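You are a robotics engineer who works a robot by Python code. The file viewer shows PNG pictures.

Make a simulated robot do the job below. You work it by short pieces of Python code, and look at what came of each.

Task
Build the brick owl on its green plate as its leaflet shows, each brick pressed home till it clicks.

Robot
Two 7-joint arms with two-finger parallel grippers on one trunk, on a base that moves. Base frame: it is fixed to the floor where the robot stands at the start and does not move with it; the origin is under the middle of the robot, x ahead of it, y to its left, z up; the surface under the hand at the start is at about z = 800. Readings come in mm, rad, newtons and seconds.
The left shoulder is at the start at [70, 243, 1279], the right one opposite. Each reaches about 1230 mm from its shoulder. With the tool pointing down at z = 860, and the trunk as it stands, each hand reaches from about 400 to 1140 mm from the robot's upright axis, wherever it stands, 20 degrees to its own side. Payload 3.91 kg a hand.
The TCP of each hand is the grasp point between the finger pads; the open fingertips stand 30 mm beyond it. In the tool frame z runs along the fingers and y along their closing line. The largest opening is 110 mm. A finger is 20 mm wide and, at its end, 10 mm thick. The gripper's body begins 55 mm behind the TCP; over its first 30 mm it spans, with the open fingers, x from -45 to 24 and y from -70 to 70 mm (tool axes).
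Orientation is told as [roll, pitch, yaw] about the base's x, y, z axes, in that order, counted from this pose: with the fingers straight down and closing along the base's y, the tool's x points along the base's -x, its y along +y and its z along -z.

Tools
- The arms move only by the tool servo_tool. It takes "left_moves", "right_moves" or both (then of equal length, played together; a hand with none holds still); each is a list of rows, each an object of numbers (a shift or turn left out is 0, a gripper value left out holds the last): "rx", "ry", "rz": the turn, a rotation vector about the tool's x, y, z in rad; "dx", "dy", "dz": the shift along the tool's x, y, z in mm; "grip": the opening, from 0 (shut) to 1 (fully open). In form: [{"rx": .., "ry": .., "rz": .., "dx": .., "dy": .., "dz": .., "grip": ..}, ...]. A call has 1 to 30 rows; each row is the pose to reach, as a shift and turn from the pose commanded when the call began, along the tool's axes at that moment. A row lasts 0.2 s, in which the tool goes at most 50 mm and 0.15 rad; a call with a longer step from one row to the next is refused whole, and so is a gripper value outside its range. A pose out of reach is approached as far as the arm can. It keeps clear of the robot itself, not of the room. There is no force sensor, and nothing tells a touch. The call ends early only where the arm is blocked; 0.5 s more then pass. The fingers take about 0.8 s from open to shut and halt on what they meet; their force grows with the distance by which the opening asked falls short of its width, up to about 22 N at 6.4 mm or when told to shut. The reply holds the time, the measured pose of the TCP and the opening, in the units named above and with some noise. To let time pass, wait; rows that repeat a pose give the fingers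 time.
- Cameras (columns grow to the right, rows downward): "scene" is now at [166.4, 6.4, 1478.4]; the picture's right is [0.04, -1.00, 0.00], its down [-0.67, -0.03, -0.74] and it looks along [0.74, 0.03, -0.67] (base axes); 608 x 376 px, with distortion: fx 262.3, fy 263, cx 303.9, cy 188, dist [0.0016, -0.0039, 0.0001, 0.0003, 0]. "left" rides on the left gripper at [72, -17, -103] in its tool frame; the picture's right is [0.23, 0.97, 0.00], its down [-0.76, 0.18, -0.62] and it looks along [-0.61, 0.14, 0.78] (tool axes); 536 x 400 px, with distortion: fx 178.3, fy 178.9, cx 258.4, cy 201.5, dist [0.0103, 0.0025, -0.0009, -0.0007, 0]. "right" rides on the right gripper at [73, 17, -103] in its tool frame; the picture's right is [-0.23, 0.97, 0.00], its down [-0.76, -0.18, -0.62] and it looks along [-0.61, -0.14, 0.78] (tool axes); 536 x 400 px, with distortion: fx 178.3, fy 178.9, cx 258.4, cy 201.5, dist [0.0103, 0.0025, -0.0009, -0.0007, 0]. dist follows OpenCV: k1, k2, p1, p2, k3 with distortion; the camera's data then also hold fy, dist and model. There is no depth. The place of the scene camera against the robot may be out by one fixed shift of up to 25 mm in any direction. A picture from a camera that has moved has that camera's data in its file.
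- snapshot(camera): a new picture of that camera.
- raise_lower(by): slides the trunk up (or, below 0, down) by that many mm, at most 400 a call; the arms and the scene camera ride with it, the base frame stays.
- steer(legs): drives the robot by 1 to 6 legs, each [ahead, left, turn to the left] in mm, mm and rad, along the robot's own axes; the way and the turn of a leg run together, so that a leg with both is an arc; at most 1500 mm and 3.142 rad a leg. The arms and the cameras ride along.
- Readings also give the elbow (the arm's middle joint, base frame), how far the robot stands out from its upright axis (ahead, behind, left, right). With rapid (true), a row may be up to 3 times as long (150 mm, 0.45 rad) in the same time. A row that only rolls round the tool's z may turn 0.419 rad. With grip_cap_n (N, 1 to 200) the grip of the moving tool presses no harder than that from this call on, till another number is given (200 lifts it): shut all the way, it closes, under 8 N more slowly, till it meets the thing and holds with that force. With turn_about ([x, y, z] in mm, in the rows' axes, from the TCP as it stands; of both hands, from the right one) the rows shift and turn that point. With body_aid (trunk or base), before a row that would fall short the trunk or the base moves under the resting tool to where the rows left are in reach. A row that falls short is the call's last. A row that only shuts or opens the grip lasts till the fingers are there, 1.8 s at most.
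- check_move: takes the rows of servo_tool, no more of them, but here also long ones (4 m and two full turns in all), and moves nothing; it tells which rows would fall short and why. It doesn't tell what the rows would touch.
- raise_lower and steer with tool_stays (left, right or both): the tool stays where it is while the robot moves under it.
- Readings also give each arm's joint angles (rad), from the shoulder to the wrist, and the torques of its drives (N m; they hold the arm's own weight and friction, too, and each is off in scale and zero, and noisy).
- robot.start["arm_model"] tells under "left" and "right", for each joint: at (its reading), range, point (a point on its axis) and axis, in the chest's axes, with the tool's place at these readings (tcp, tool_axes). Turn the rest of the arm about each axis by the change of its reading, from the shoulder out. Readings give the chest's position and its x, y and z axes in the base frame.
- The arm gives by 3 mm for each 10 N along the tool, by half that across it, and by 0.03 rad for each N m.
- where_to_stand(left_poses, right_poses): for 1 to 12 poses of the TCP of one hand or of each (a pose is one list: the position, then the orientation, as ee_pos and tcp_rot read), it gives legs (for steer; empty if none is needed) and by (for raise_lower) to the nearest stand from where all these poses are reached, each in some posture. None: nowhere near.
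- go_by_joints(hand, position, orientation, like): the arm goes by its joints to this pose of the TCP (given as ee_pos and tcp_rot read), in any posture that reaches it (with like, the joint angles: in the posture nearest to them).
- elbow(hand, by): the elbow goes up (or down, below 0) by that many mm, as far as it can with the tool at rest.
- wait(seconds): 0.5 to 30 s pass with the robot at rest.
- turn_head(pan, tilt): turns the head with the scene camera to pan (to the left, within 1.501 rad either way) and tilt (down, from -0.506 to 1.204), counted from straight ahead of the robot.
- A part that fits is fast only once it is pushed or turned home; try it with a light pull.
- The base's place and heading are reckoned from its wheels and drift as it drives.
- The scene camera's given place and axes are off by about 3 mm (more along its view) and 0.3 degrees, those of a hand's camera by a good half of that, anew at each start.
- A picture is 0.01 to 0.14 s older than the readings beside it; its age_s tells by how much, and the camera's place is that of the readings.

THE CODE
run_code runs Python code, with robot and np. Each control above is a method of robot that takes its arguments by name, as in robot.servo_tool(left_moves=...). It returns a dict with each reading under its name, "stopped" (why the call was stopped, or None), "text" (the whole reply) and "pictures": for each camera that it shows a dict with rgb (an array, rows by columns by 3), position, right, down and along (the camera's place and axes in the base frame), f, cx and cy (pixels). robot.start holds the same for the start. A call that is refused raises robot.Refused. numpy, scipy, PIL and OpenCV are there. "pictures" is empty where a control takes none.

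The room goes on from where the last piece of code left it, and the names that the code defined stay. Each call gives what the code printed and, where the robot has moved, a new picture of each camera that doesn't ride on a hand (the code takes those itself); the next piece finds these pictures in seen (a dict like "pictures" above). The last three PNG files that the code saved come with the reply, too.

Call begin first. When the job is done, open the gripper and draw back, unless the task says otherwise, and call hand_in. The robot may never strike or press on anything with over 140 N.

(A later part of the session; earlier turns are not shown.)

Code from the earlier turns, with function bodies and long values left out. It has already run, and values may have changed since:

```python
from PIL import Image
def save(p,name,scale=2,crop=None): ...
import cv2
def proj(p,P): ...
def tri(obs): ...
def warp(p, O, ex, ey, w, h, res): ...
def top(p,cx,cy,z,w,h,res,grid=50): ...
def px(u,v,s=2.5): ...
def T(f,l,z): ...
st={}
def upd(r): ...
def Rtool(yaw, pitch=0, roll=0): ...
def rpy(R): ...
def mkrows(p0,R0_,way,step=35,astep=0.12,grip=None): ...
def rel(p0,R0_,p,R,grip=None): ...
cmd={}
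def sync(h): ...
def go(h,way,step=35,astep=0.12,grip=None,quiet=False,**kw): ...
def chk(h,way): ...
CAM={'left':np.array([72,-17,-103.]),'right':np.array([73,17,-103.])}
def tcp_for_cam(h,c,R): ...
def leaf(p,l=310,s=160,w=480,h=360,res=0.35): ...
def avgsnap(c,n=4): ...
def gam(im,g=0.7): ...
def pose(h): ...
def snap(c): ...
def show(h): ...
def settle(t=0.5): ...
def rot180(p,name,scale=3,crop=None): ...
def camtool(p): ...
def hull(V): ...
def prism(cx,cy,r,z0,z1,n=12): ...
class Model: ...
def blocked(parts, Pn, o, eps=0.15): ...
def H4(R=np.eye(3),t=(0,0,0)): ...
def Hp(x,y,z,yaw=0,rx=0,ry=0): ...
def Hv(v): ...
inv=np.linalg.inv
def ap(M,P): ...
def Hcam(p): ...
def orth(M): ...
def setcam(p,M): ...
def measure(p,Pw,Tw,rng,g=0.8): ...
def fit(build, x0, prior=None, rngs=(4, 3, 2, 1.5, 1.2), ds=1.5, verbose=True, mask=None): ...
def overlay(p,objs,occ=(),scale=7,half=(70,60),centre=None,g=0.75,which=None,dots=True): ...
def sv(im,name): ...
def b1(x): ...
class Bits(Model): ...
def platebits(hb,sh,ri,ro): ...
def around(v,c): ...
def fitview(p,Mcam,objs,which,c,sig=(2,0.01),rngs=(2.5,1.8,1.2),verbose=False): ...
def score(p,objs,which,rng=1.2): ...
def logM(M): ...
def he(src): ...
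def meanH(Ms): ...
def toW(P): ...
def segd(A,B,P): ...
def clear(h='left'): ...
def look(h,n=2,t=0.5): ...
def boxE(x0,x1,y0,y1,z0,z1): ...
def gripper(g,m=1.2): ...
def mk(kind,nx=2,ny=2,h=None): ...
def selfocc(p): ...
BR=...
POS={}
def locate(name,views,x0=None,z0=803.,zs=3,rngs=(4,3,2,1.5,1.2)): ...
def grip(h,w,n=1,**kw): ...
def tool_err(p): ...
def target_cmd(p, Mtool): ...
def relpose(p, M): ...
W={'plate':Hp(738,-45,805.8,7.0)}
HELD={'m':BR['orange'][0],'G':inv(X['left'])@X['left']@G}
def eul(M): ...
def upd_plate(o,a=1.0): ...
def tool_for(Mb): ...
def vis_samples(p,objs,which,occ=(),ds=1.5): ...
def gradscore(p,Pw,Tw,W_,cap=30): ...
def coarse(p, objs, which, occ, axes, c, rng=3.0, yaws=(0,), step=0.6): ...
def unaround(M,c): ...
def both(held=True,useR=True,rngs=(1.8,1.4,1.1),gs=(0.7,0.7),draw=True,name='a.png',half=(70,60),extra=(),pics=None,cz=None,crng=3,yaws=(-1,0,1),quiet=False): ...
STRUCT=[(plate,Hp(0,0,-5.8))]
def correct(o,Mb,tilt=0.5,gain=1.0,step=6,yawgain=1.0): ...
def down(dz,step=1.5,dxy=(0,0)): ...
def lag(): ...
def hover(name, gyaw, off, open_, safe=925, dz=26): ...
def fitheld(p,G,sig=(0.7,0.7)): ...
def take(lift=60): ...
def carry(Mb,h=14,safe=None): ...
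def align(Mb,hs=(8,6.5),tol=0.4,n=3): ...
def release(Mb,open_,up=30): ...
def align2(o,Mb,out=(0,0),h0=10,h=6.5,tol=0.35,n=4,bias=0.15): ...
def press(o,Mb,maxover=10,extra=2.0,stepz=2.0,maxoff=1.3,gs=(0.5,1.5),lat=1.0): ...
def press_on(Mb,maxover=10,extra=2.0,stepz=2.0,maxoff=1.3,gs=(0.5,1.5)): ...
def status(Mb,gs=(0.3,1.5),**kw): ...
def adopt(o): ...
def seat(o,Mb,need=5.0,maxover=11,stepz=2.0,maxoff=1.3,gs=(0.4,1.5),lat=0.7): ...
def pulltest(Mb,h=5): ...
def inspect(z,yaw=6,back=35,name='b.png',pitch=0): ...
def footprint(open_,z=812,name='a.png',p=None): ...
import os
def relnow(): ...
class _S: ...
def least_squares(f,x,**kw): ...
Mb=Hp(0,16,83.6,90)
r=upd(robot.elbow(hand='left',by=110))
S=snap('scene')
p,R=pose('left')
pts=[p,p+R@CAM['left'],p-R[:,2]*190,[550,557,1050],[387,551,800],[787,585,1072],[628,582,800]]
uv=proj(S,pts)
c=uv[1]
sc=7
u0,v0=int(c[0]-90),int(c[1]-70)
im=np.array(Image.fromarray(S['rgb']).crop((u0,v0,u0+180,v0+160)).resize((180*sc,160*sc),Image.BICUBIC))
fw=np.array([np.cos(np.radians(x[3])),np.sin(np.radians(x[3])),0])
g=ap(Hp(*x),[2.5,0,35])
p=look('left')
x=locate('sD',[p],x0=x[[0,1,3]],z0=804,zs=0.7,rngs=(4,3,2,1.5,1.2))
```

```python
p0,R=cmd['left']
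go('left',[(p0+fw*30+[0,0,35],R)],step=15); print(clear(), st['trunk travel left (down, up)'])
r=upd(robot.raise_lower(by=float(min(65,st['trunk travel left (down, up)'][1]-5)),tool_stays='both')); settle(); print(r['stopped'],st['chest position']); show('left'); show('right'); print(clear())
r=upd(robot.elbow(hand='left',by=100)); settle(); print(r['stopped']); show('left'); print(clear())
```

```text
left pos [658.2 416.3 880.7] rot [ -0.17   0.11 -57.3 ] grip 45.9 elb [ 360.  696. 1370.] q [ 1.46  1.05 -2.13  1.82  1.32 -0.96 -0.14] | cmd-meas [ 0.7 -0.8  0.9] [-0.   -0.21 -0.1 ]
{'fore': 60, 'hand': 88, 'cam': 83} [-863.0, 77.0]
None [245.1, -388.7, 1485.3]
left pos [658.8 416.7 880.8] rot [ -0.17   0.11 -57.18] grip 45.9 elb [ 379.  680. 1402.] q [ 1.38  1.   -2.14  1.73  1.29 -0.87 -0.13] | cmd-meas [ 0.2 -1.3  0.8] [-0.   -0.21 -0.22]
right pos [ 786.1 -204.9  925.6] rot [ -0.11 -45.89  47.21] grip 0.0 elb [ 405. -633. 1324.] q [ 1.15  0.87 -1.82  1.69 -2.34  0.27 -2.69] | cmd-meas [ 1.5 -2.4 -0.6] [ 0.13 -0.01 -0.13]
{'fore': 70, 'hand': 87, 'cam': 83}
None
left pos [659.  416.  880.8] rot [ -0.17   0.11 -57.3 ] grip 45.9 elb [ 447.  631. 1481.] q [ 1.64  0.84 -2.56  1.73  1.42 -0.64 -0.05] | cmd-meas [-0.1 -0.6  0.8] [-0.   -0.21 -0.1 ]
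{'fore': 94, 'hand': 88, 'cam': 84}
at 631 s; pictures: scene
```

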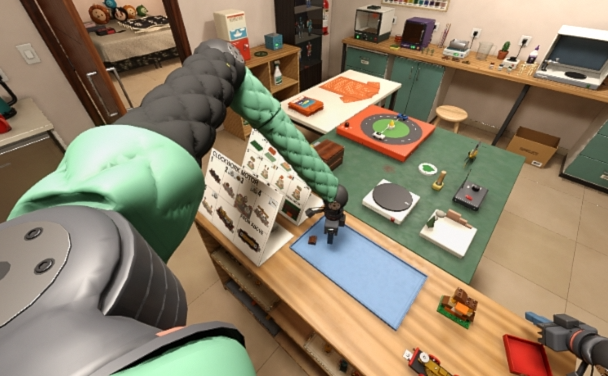

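```python
x=POS['sD']; Rg=Rtool(x[3],-18); tip=ap(Hp(*x),[2.5,0,7.5]); gT=tip-Rg[:,2]*30
print(gT,'wrist',gT-Rg[:,2]*190,'cam',gT+Rg@CAM['left'])
for d in ((30,45),(12,30),(0,22)):
    go('left',[(gT+fw*d[0]-Rg[:,2]*d[1],Rg)],step=15); c=clear(); print(c)
    if min(c.values())<25: break
p=look('left'); x=locate('sD',[p],x0=x[[0,1,3]],z0=804,zs=0.7,rngs=(3,2,1.5,1.2))
sv(overlay(p,[(BR['sD'][0],Hp(*x))],selfocc(p),scale=5,half=(90,65)),'a.png')
```

```text
[626.16036674 465.30724759 839.72189991] wrist [ 657.97292037  415.9594545  1020.42263801] cam [592.01546767 486.89779736 959.92994468]
left pos [647.2 429.4 880.6] rot [ -0.17  18.28 -57.24] grip 45.9 elb [ 455.  616. 1454.] q [ 1.55  0.81 -2.43  1.69  1.38 -1.02 -0.02] | cmd-meas [ 2.7 -1.1  1.9] [-0.14 -0.29 -0.01]
{'fore': 114, 'hand': 89, 'cam': 95}
left pos [636.9 448.9 865.8] rot [ -0.23  18.28 -57.24] grip 45.9 elb [ 425.  643. 1422.] q [ 1.46  0.89 -2.32  1.69  1.31 -1.08 -0.06] | cmd-meas [ 0.7 -1.5  2.5] [-0.12 -0.33 -0.02]
{'fore': 81, 'hand': 70, 'cam': 79}
left pos [627.6 461.3 858.5] rot [ -0.23  18.28 -57.24] grip 45.9 elb [ 404.  660. 1406.] q [ 1.4   0.93 -2.24  1.69  1.27 -1.1  -0.08] | cmd-meas [ 2.2 -1.7  2.1] [-0.12 -0.33 -0.02]
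{'fore': 62, 'hand': 60, 'cam': 67}
sD [619.6 475.2 803.1 -56.7]
at 635 s; pictures: scene, a.png
```

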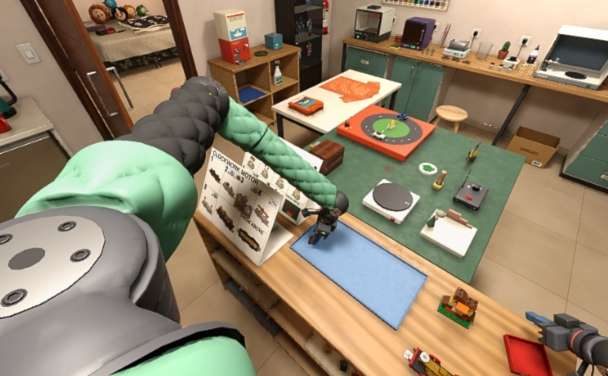

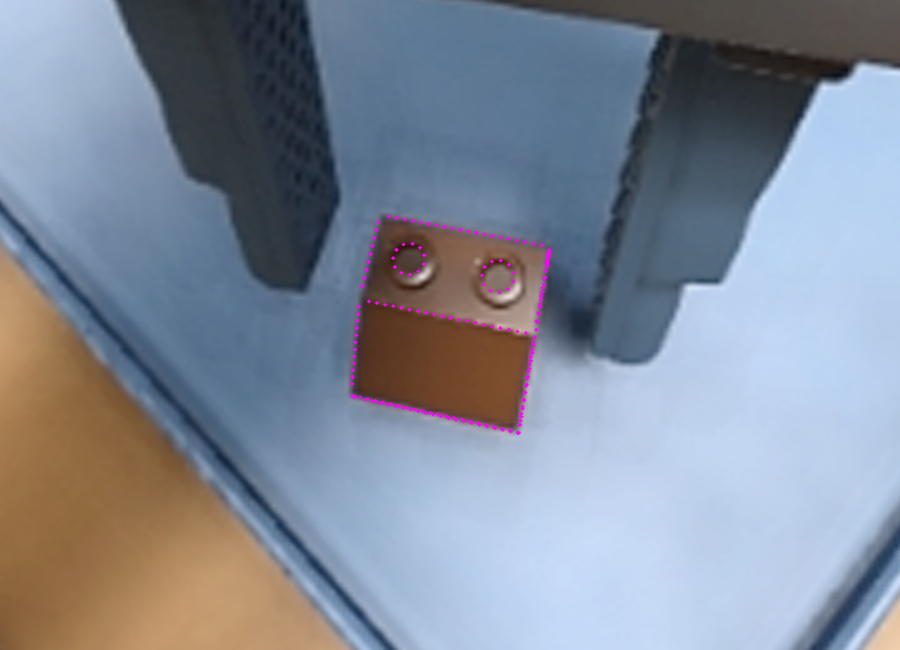

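```python
Rg=Rtool(x[3],-18); tip=ap(Hp(*x),[2.5,0,8]); pos,R=target_cmd(p,H4(Rg,tip-Rg[:,2]*30))
go('left',[(pos,R)],step=7); print(clear())
grip('left',0); show('left'); zpick=pose('left')[0][2]
go('left',[(pos+fw*5+[0,0,10],R),(pos+fw*40+[0,0,30],R),([680,270,pos[2]+30],R)],step=20)
go('left',[([680,270,pos[2]+4],R)],step=8); settle()
dz=pose('left')[0][2]-zpick; down(dz+0.3,step=1.5); settle(); show('left')
grip('left',46); down(-26,step=8)
p=look('left'); pn=pose('left')[0]
x=locate('sD',[p],x0=[x[0]+680-pos[0],x[1]+270-pos[1],x[3]],z0=804,zs=0.7,rngs=(5,4,3,2,1.5,1.2))
upd(robot.turn_head(pan=0,tilt=0.85))
hover('sD',0,(2.5,0,5.2),46,safe=880)
```

```text
left pos [625.4 464.4 839.7] rot [ -0.06  17.76 -56.61] grip 45.9 elb [ 397.  661. 1384.] q [ 1.32  0.94 -2.18  1.65  1.24 -1.1  -0.09] | cmd-meas [ 2.8 -0.8  1.9] [ 0.03 -0.13 -0.11]
{'fore': 45, 'hand': 54, 'cam': 71}
left pos [625.7 464.4 839.7] rot [  0.17  17.93 -56.55] grip 30.9 elb [ 397.  661. 1384.] q [ 1.32  0.94 -2.18  1.65  1.24 -1.1  -0.08] | cmd-meas [ 2.6 -0.8  1.9] [-0.23 -0.04 -0.09]
left pos [679.4 272.3 870.3] rot [  0.17  17.93 -56.55] grip 30.9 elb [ 489.  559. 1365.] q [ 1.32  0.68 -2.08  1.64  1.3  -1.24  0.1 ] | cmd-meas [ 0.6 -2.3  1.3] [-0.23 -0.04 -0.09]
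left pos [679.5 272.2 844.7] rot [  0.17  18.05 -56.61] grip 30.9 elb [ 492.  554. 1351.] q [ 1.3   0.66 -2.09  1.6   1.3  -1.21  0.1 ] | cmd-meas [ 0.5 -2.2  0.9] [-0.33 -0.11 -0.04]
left pos [679.4 271.4 839.3] rot [ -0.    17.99 -56.67] grip 30.9 elb [ 492.  551. 1346.] q [ 1.29  0.66 -2.09  1.58  1.3  -1.21  0.09] | cmd-meas [ 0.6 -1.4  0.7] [-0.19 -0.21 -0.03]
sD [671.6 282.7 803.5 -57.2]
left pos [672.5 282.3 862.1] rot [  0.     0.17 -57.12] grip 45.8 elb [ 441.  617. 1358.] q [ 1.28  0.82 -2.03  1.73  1.19 -0.95  0.08] | cmd-meas [ 0.5 -1.8  2.6] [-0.14 -0.09 -0.07]
{'fore': 124, 'hand': 216, 'cam': 207}
sD [672.6 282.7 801.9 -57.1]
at 653 s; pictures: scene, a.png
```

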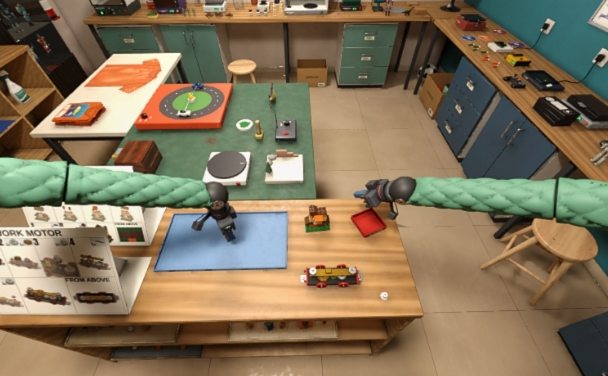

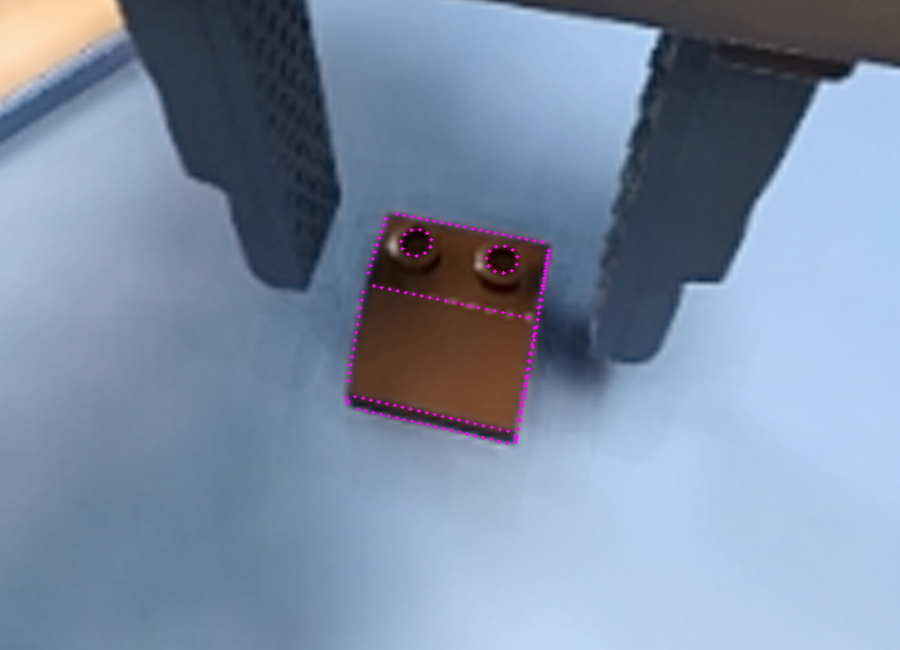

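```python
HELD['off']=(2.0,0,6)
take()
Mb=Hp(0,-16,83.6,-90)
carry(Hp(0,-2,0)@Mb,h=18,safe=978)
o=both(gs=(1.5,0.6),draw=False); adopt(o)
o=align2(o,Mb,out=(0,-1.5),h0=9.5,h=6.0,bias=0.25)
```

```text
sD [671.3 282.  802.5 -57.1]
left pos [674.2 280.7 838.5] rot [  0.    -0.52 -56.61] grip 30.6 elb [ 447.  609. 1348.] q [ 1.25  0.8  -2.04  1.69  1.19 -0.91  0.09] | cmd-meas [-0.  -0.3  2.3] [ 0.04  0.15 -0.34]
sD [672.9 281.6 802.7 -57.1]
in hand [-1.87 -0.44 -6.51 -0.03  0.48 -0.48]
after lift [-0.06  0.02 -0.09] [ 0.03 -0.    0.01] grip 30.6
left pos [737.  -65.  940.7] rot [  0.     0.11 -82.1 ] grip 30.6 elb [ 582.  365. 1355.] q [ 1.34  0.29 -1.94  1.53  1.34 -1.13 -0.1 ] | cmd-meas [ 0.  -0.7  3.2] [-0.59 -0.1  -0.22]
plate [734.6 -46.5 805.2   7.1] tip [ -0.9 -19.3 106.    0.1   0.1 -89.3] dR [ 0.1  0.4 -0.4] [-0.  0.  0.]
   BRICK [ -1.52 -17.08 100.43   0.23   0.64 -89.84] dG [-0.37 -0.11  0.89] [ 0.18  0.08 -0.07]
plate [735.  -47.  805.5   7.1] tip [  1.4 -19.3  98.9  -0.1  -0.4 -89.3] dR [-0.  -0.3  0.2] [ 0. -0. -0.]
   BRICK [  0.11 -17.16  92.97   0.24   0.31 -89.45] dG [ 0.09 -0.68 -0.33] [0.18 0.18 0.37]
plate [734.5 -46.1 805.7   7. ] tip [  1.3 -18.4  94.3  -0.3  -0.8 -89.8] dR [-0.1 -0.3  0.2] [ 0. -0.  0.]
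   BRICK [  0.18 -16.37  88.68   0.04  -0.28 -89.97] dG [ 0.12 -0.49 -0.01] [0.17 0.01 0.37]
error in target frame [ 0.12  0.18  5.08  0.04 -0.28  0.03] (array([ 0.7, -0.9,  3.3]), [51.31, 0.09, 15.21, 3.57, -0.14, -0.47, -0.08])
at 671 s; pictures: scene, b.png, a.png
```

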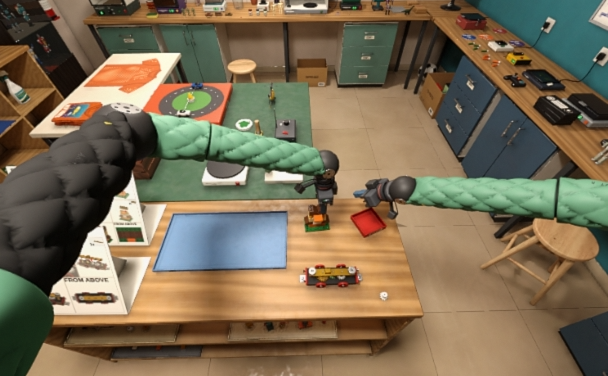

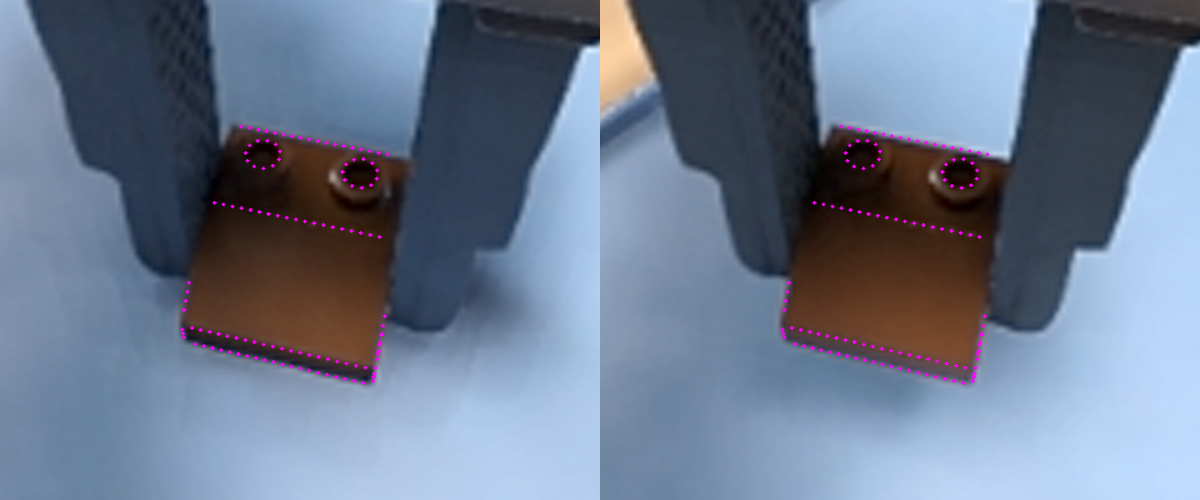

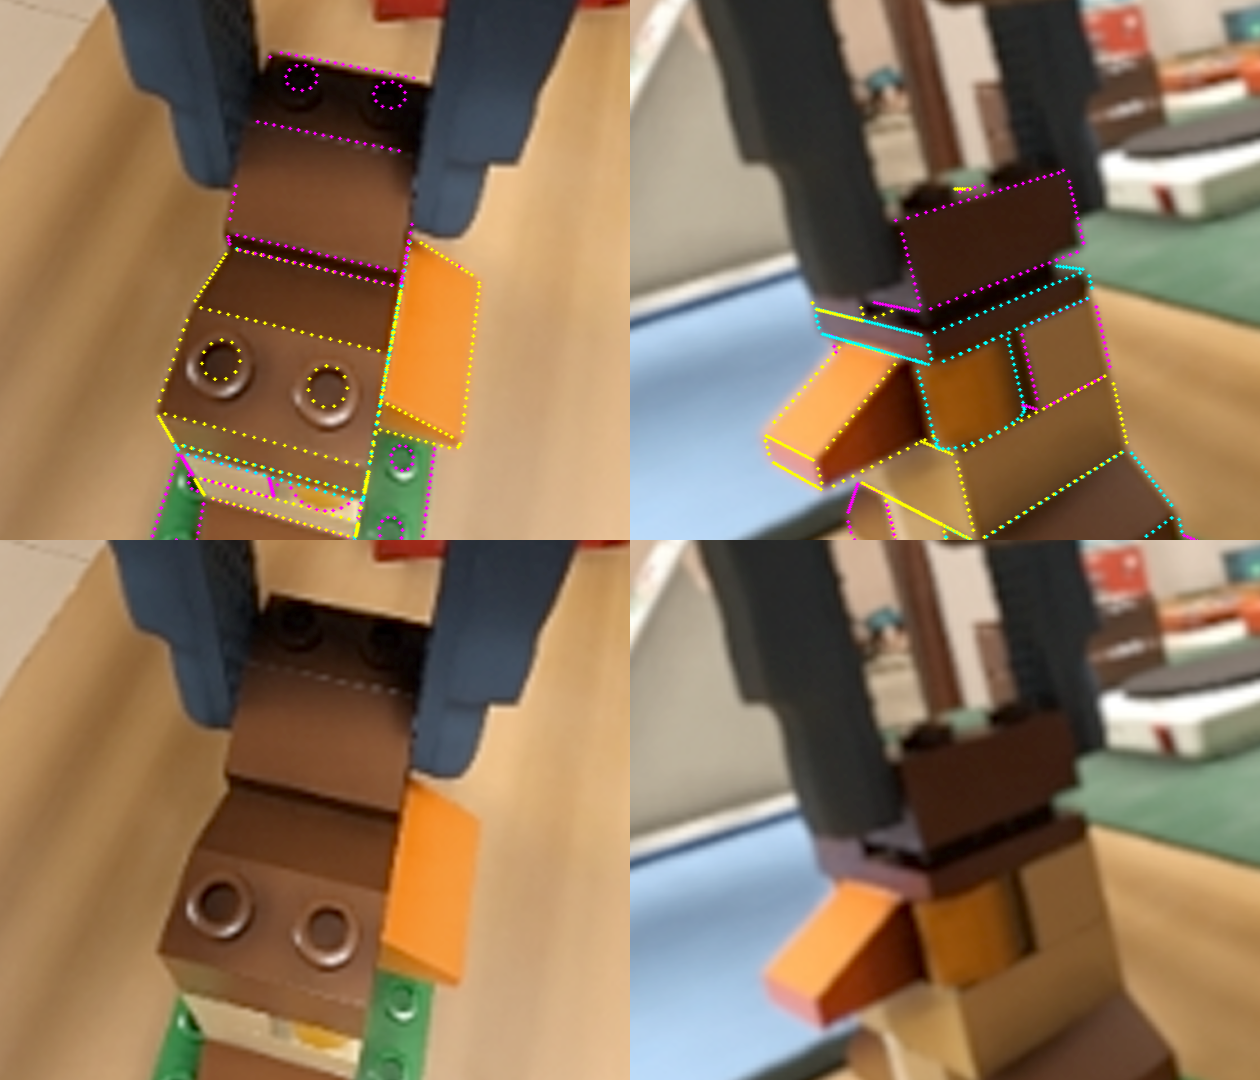

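```python
adopt(o)
o,ok=seat(o,Mb,need=8,maxover=11,stepz=2,lat=0.5,gs=(0.5,1.5))
if ok: print(pulltest(Mb,h=4.5)); os.remove('a.png')
```

```text
brick [ 0.41  0.35  4.62  0.52 -0.23  0.6 ] overtravel 1.1 dG [ 0.   0.1 -0. ] [0.5 0.1 0.6] plate [735.5 -46.1   7. ] tipz 93.9
brick [ 0.31  0.45  4.41  0.45 -0.    0.56] overtravel 2.9 dG [-0.1  0.   0.1] [0.6 0.2 0.6] plate [735.5 -46.    7.1] tipz 93.6
brick [ 0.35  0.39  4.22  0.29 -0.02  0.56] overtravel 4.7 dG [-0.1 -0.   0.1] [0.4 0.1 0.6] plate [735.5 -45.9   7.1] tipz 93.4
brick [ 0.48  0.44  4.22  0.46 -0.19  0.41] overtravel 6.7 dG [-0.  -0.   0.1] [ 0.6 -0.   0.5] plate [735.5 -45.9   7.1] tipz 93.3
brick [0.35 0.42 4.07 0.2  0.35 0.54] overtravel 8.6 dG [-0.2 -0.1  0.1] [0.3 0.6 0.6] plate [734.3 -46.4   7.1] tipz 93.2
brick [ 0.7   0.39  4.02 -0.55 -0.69  0.25] overtravel 10.5 dG [ 0.1 -0.1  0.3] [-0.3 -0.5  0.2] plate [734.6 -45.5   7. ] tipz 93.0
brick [ 0.72 -0.08 -0.13 -0.3   0.36  0.12] overtravel 8.4 dG [0.  0.4 0. ] [-0.4  0.6 -0.3] plate [735.7 -46.4   6.7] tipz 89.1
brick [ 0.7  -0.08 -0.17 -0.2   0.45  0.1 ] overtravel 10.3 dG [ 0.   0.5 -0. ] [-0.3  0.7 -0.3] plate [735.7 -46.5   6.8] tipz 89.1
HOME
pull test: brick in target frame [ 0.72 -0.15 -0.04  0.01  0.36 -0.02] plate lifted 5.0
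True
at 687 s; pictures: scene, b.png
```

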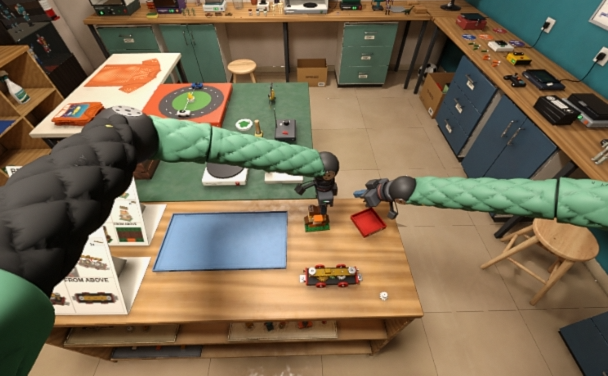

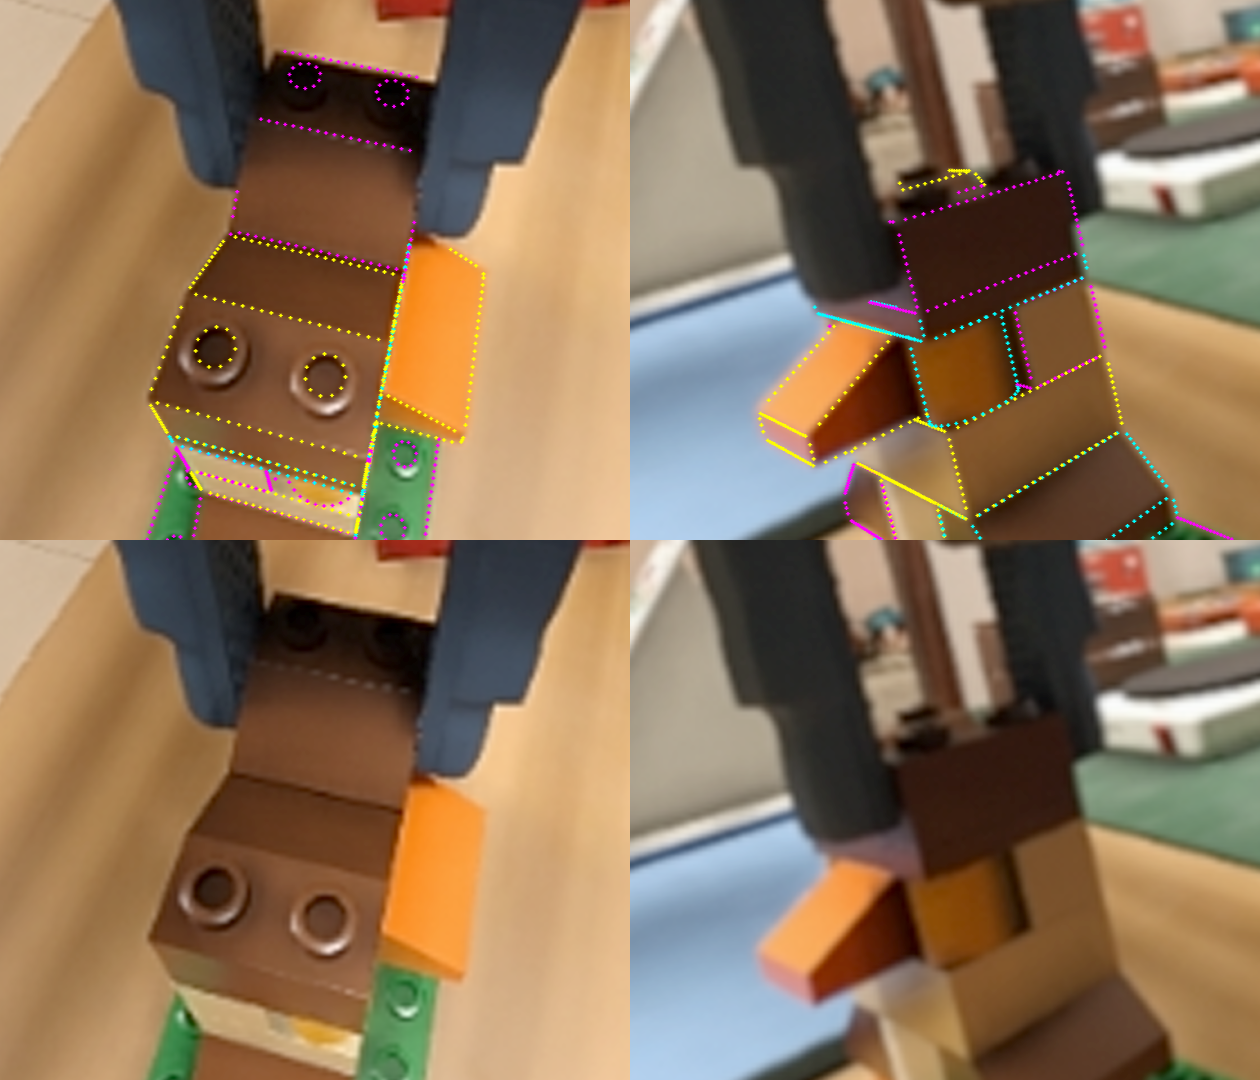

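```python
o=release(Mb,50,up=45)
PRf=o['pR']
p,R=cmd['right']; go('right',[(p+[-20,-60,70],R)],step=25,quiet=True)
c=W['plate'][:3,3]
def viewpose(az,dist,z,pitch):
    d=np.array([np.cos(np.radians(az)),np.sin(np.radians(az)),0]); R=Rtool(az,pitch)
    cam=np.r_[(c-d*dist)[:2],z]+R[:,1]*(-17); return tcp_for_cam('left',cam,R),R
def shot(name):
    p=look('left',4); Pi=inv(W['plate']); q,xx=fitview(p,Pi@Hcam(p),STRUCT,list(range(len(STRUCT))),[0,0,50],sig=(2,0.004),rngs=(2.5,1.8,1.2))
    sv(np.hstack([overlay(q,STRUCT,selfocc(q)[:0],scale=5,half=(70,80),centre=[0,0,52],dots=d) for d in (False,True)]),name); return q
t,R=viewpose(7,190,965,33); print(t,t+R[:,2]*30)
go('left',[(cmd['left'][0]+[0,0,20],cmd['left'][1]),([660,-55,1000],Rtool(-30,10)),([t[0],t[1],990],R),(t,R)],grip=1.0,step=25)
qF=shot('a.png')
t2,R2=viewpose(-83,205,965,33); print(t2,t2+R2[:,2]*30)
go('left',[([t[0],t[1],1000],R),([680,10,1005],Rtool(-40,33)),([t2[0],t2[1],1000],R2),(t2,R2)],step=25)
qL=shot('b.png')
```

```text
plate [735.6 -46.4 806.1   6.7] tip [  0.9 -18.2 134.1  -0.3  -0.8 -89.5] dR [-0.2 -2.   0.4] [-0.  -0.1  0.3]
[662.63370165 -55.38588633 917.83094202] [678.851083   -53.39464228 892.67082498]
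left pos [660.9 -53.1 915.8] rot [  0.46 -32.83   6.88] grip 109.9 elb [ 529.  403. 1252.] q [ 1.12  0.37 -1.88  1.81  0.44 -1.39  1.87] | cmd-meas [ 1.7 -2.3  2. ] [-0.36 -0.21 -0.12]
[724.81599071  41.4317912  917.83094202] [726.80723476  25.21440985 892.67082498]
left pos [723.1  41.  916.5] rot [ -0.29 -32.77 -82.91] grip 109.9 elb [ 537.  496. 1396.] q [ 1.42  0.55 -2.18  1.66  1.67 -0.35 -0.5 ] | cmd-meas [1.7 0.4 1.3] [-0.2  -0.27  0.06]
at 703 s; pictures: scene, a.png, b.png
```

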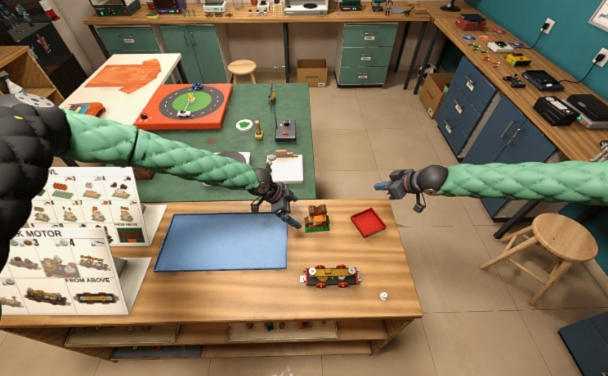

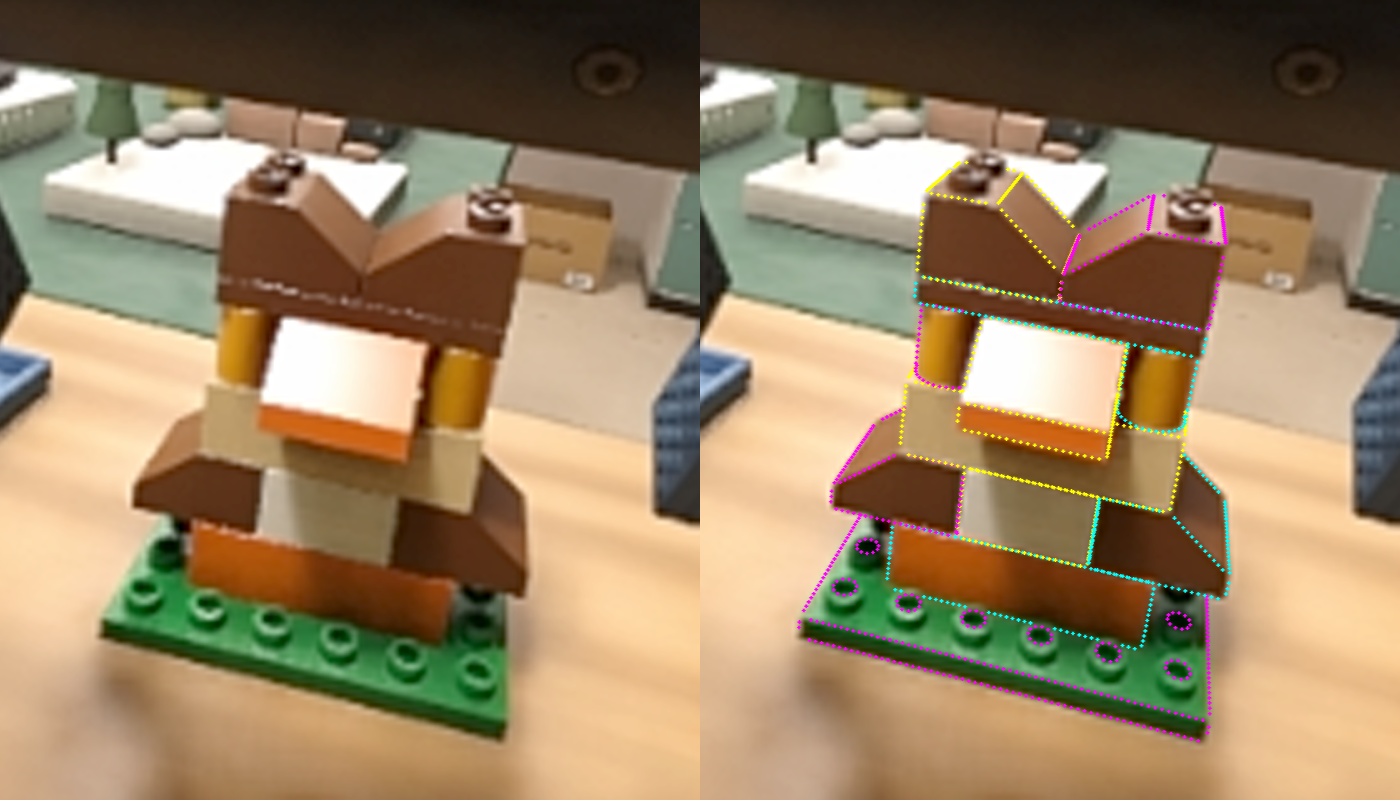

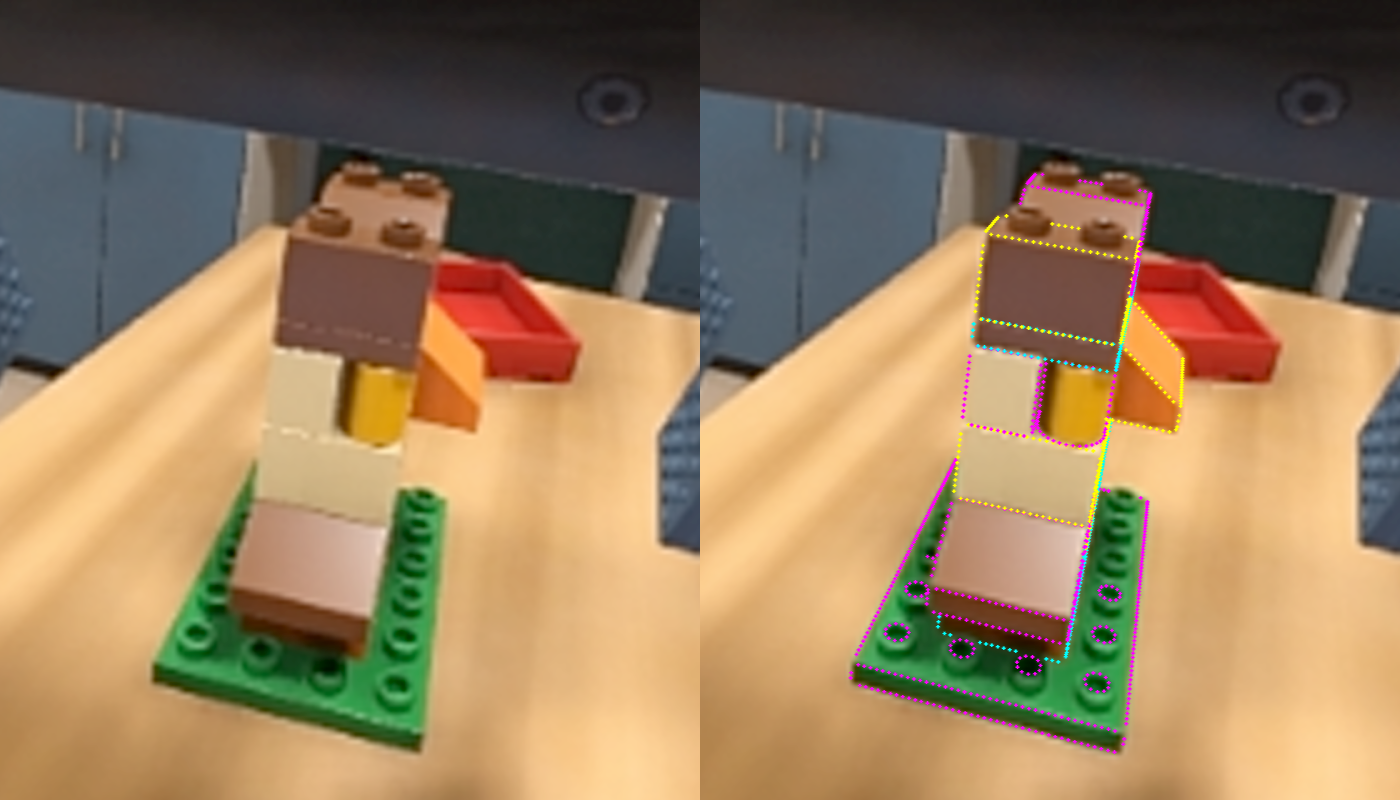

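```python
go('left',[([t2[0],t2[1]+20,1010],R2),([680,170,1090],Rtool(-30,0))],step=25,grip=1.0); print(clear())
p,R=cmd['right']; go('right',[(p+[-60,-60,90],R)],step=25,grip=1.0)
settle(2)
S=snap('scene')
sv(top(S,650,100,800,1000,600,0.8,50),'a.png'); save(S,'b.png',2.2)
print(st['left_grip_width'],st['right_grip_width'])
```

```text
left pos [ 679.6  170.1 1087.8] rot [  0.29   0.11 -30.08] grip 109.9 elb [ 497.  567. 1542.] q [ 1.74  0.7  -2.2   1.97  1.47 -1.04  0.74] | cmd-meas [ 0.4 -0.1  2.2] [-0.31  0.04  0.08]
{'fore': 343, 'hand': 333, 'cam': 355}
right pos [ 707.1 -325.1 1084.1] rot [  0.06 -46.12  47.1 ] grip 109.7 elb [ 304. -731. 1487.] q [ 1.64  1.18 -2.21  2.01 -2.03  0.24 -2.89] | cmd-meas [ 0.4 -2.2  0.9] [-0.12  0.05 -0.14]
109.9 109.7
at 710 s; pictures: scene, a.png, b.png
```

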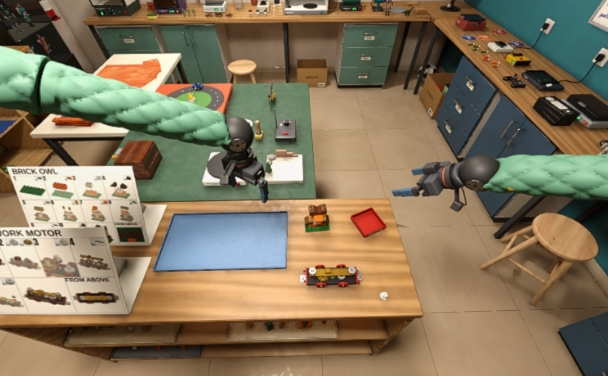

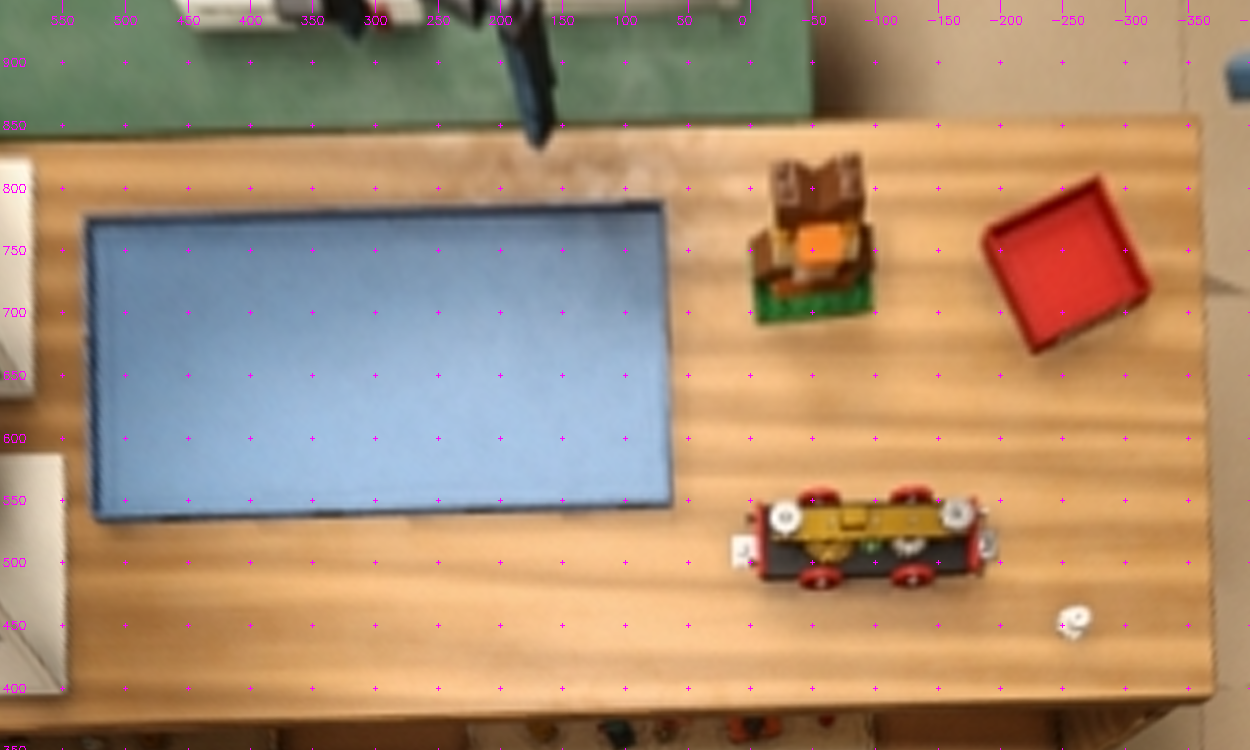

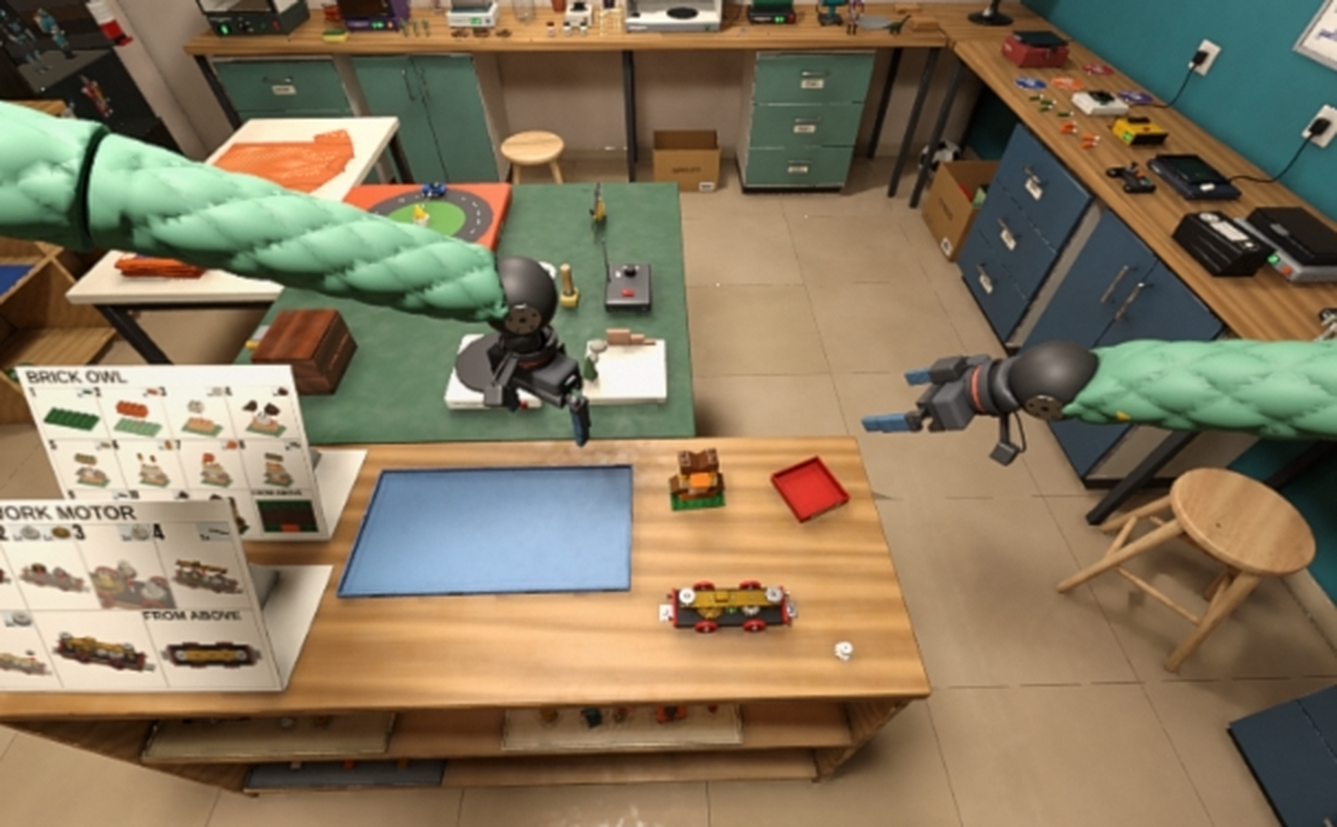

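Request:
hand_in()

```text
Handed in.
```

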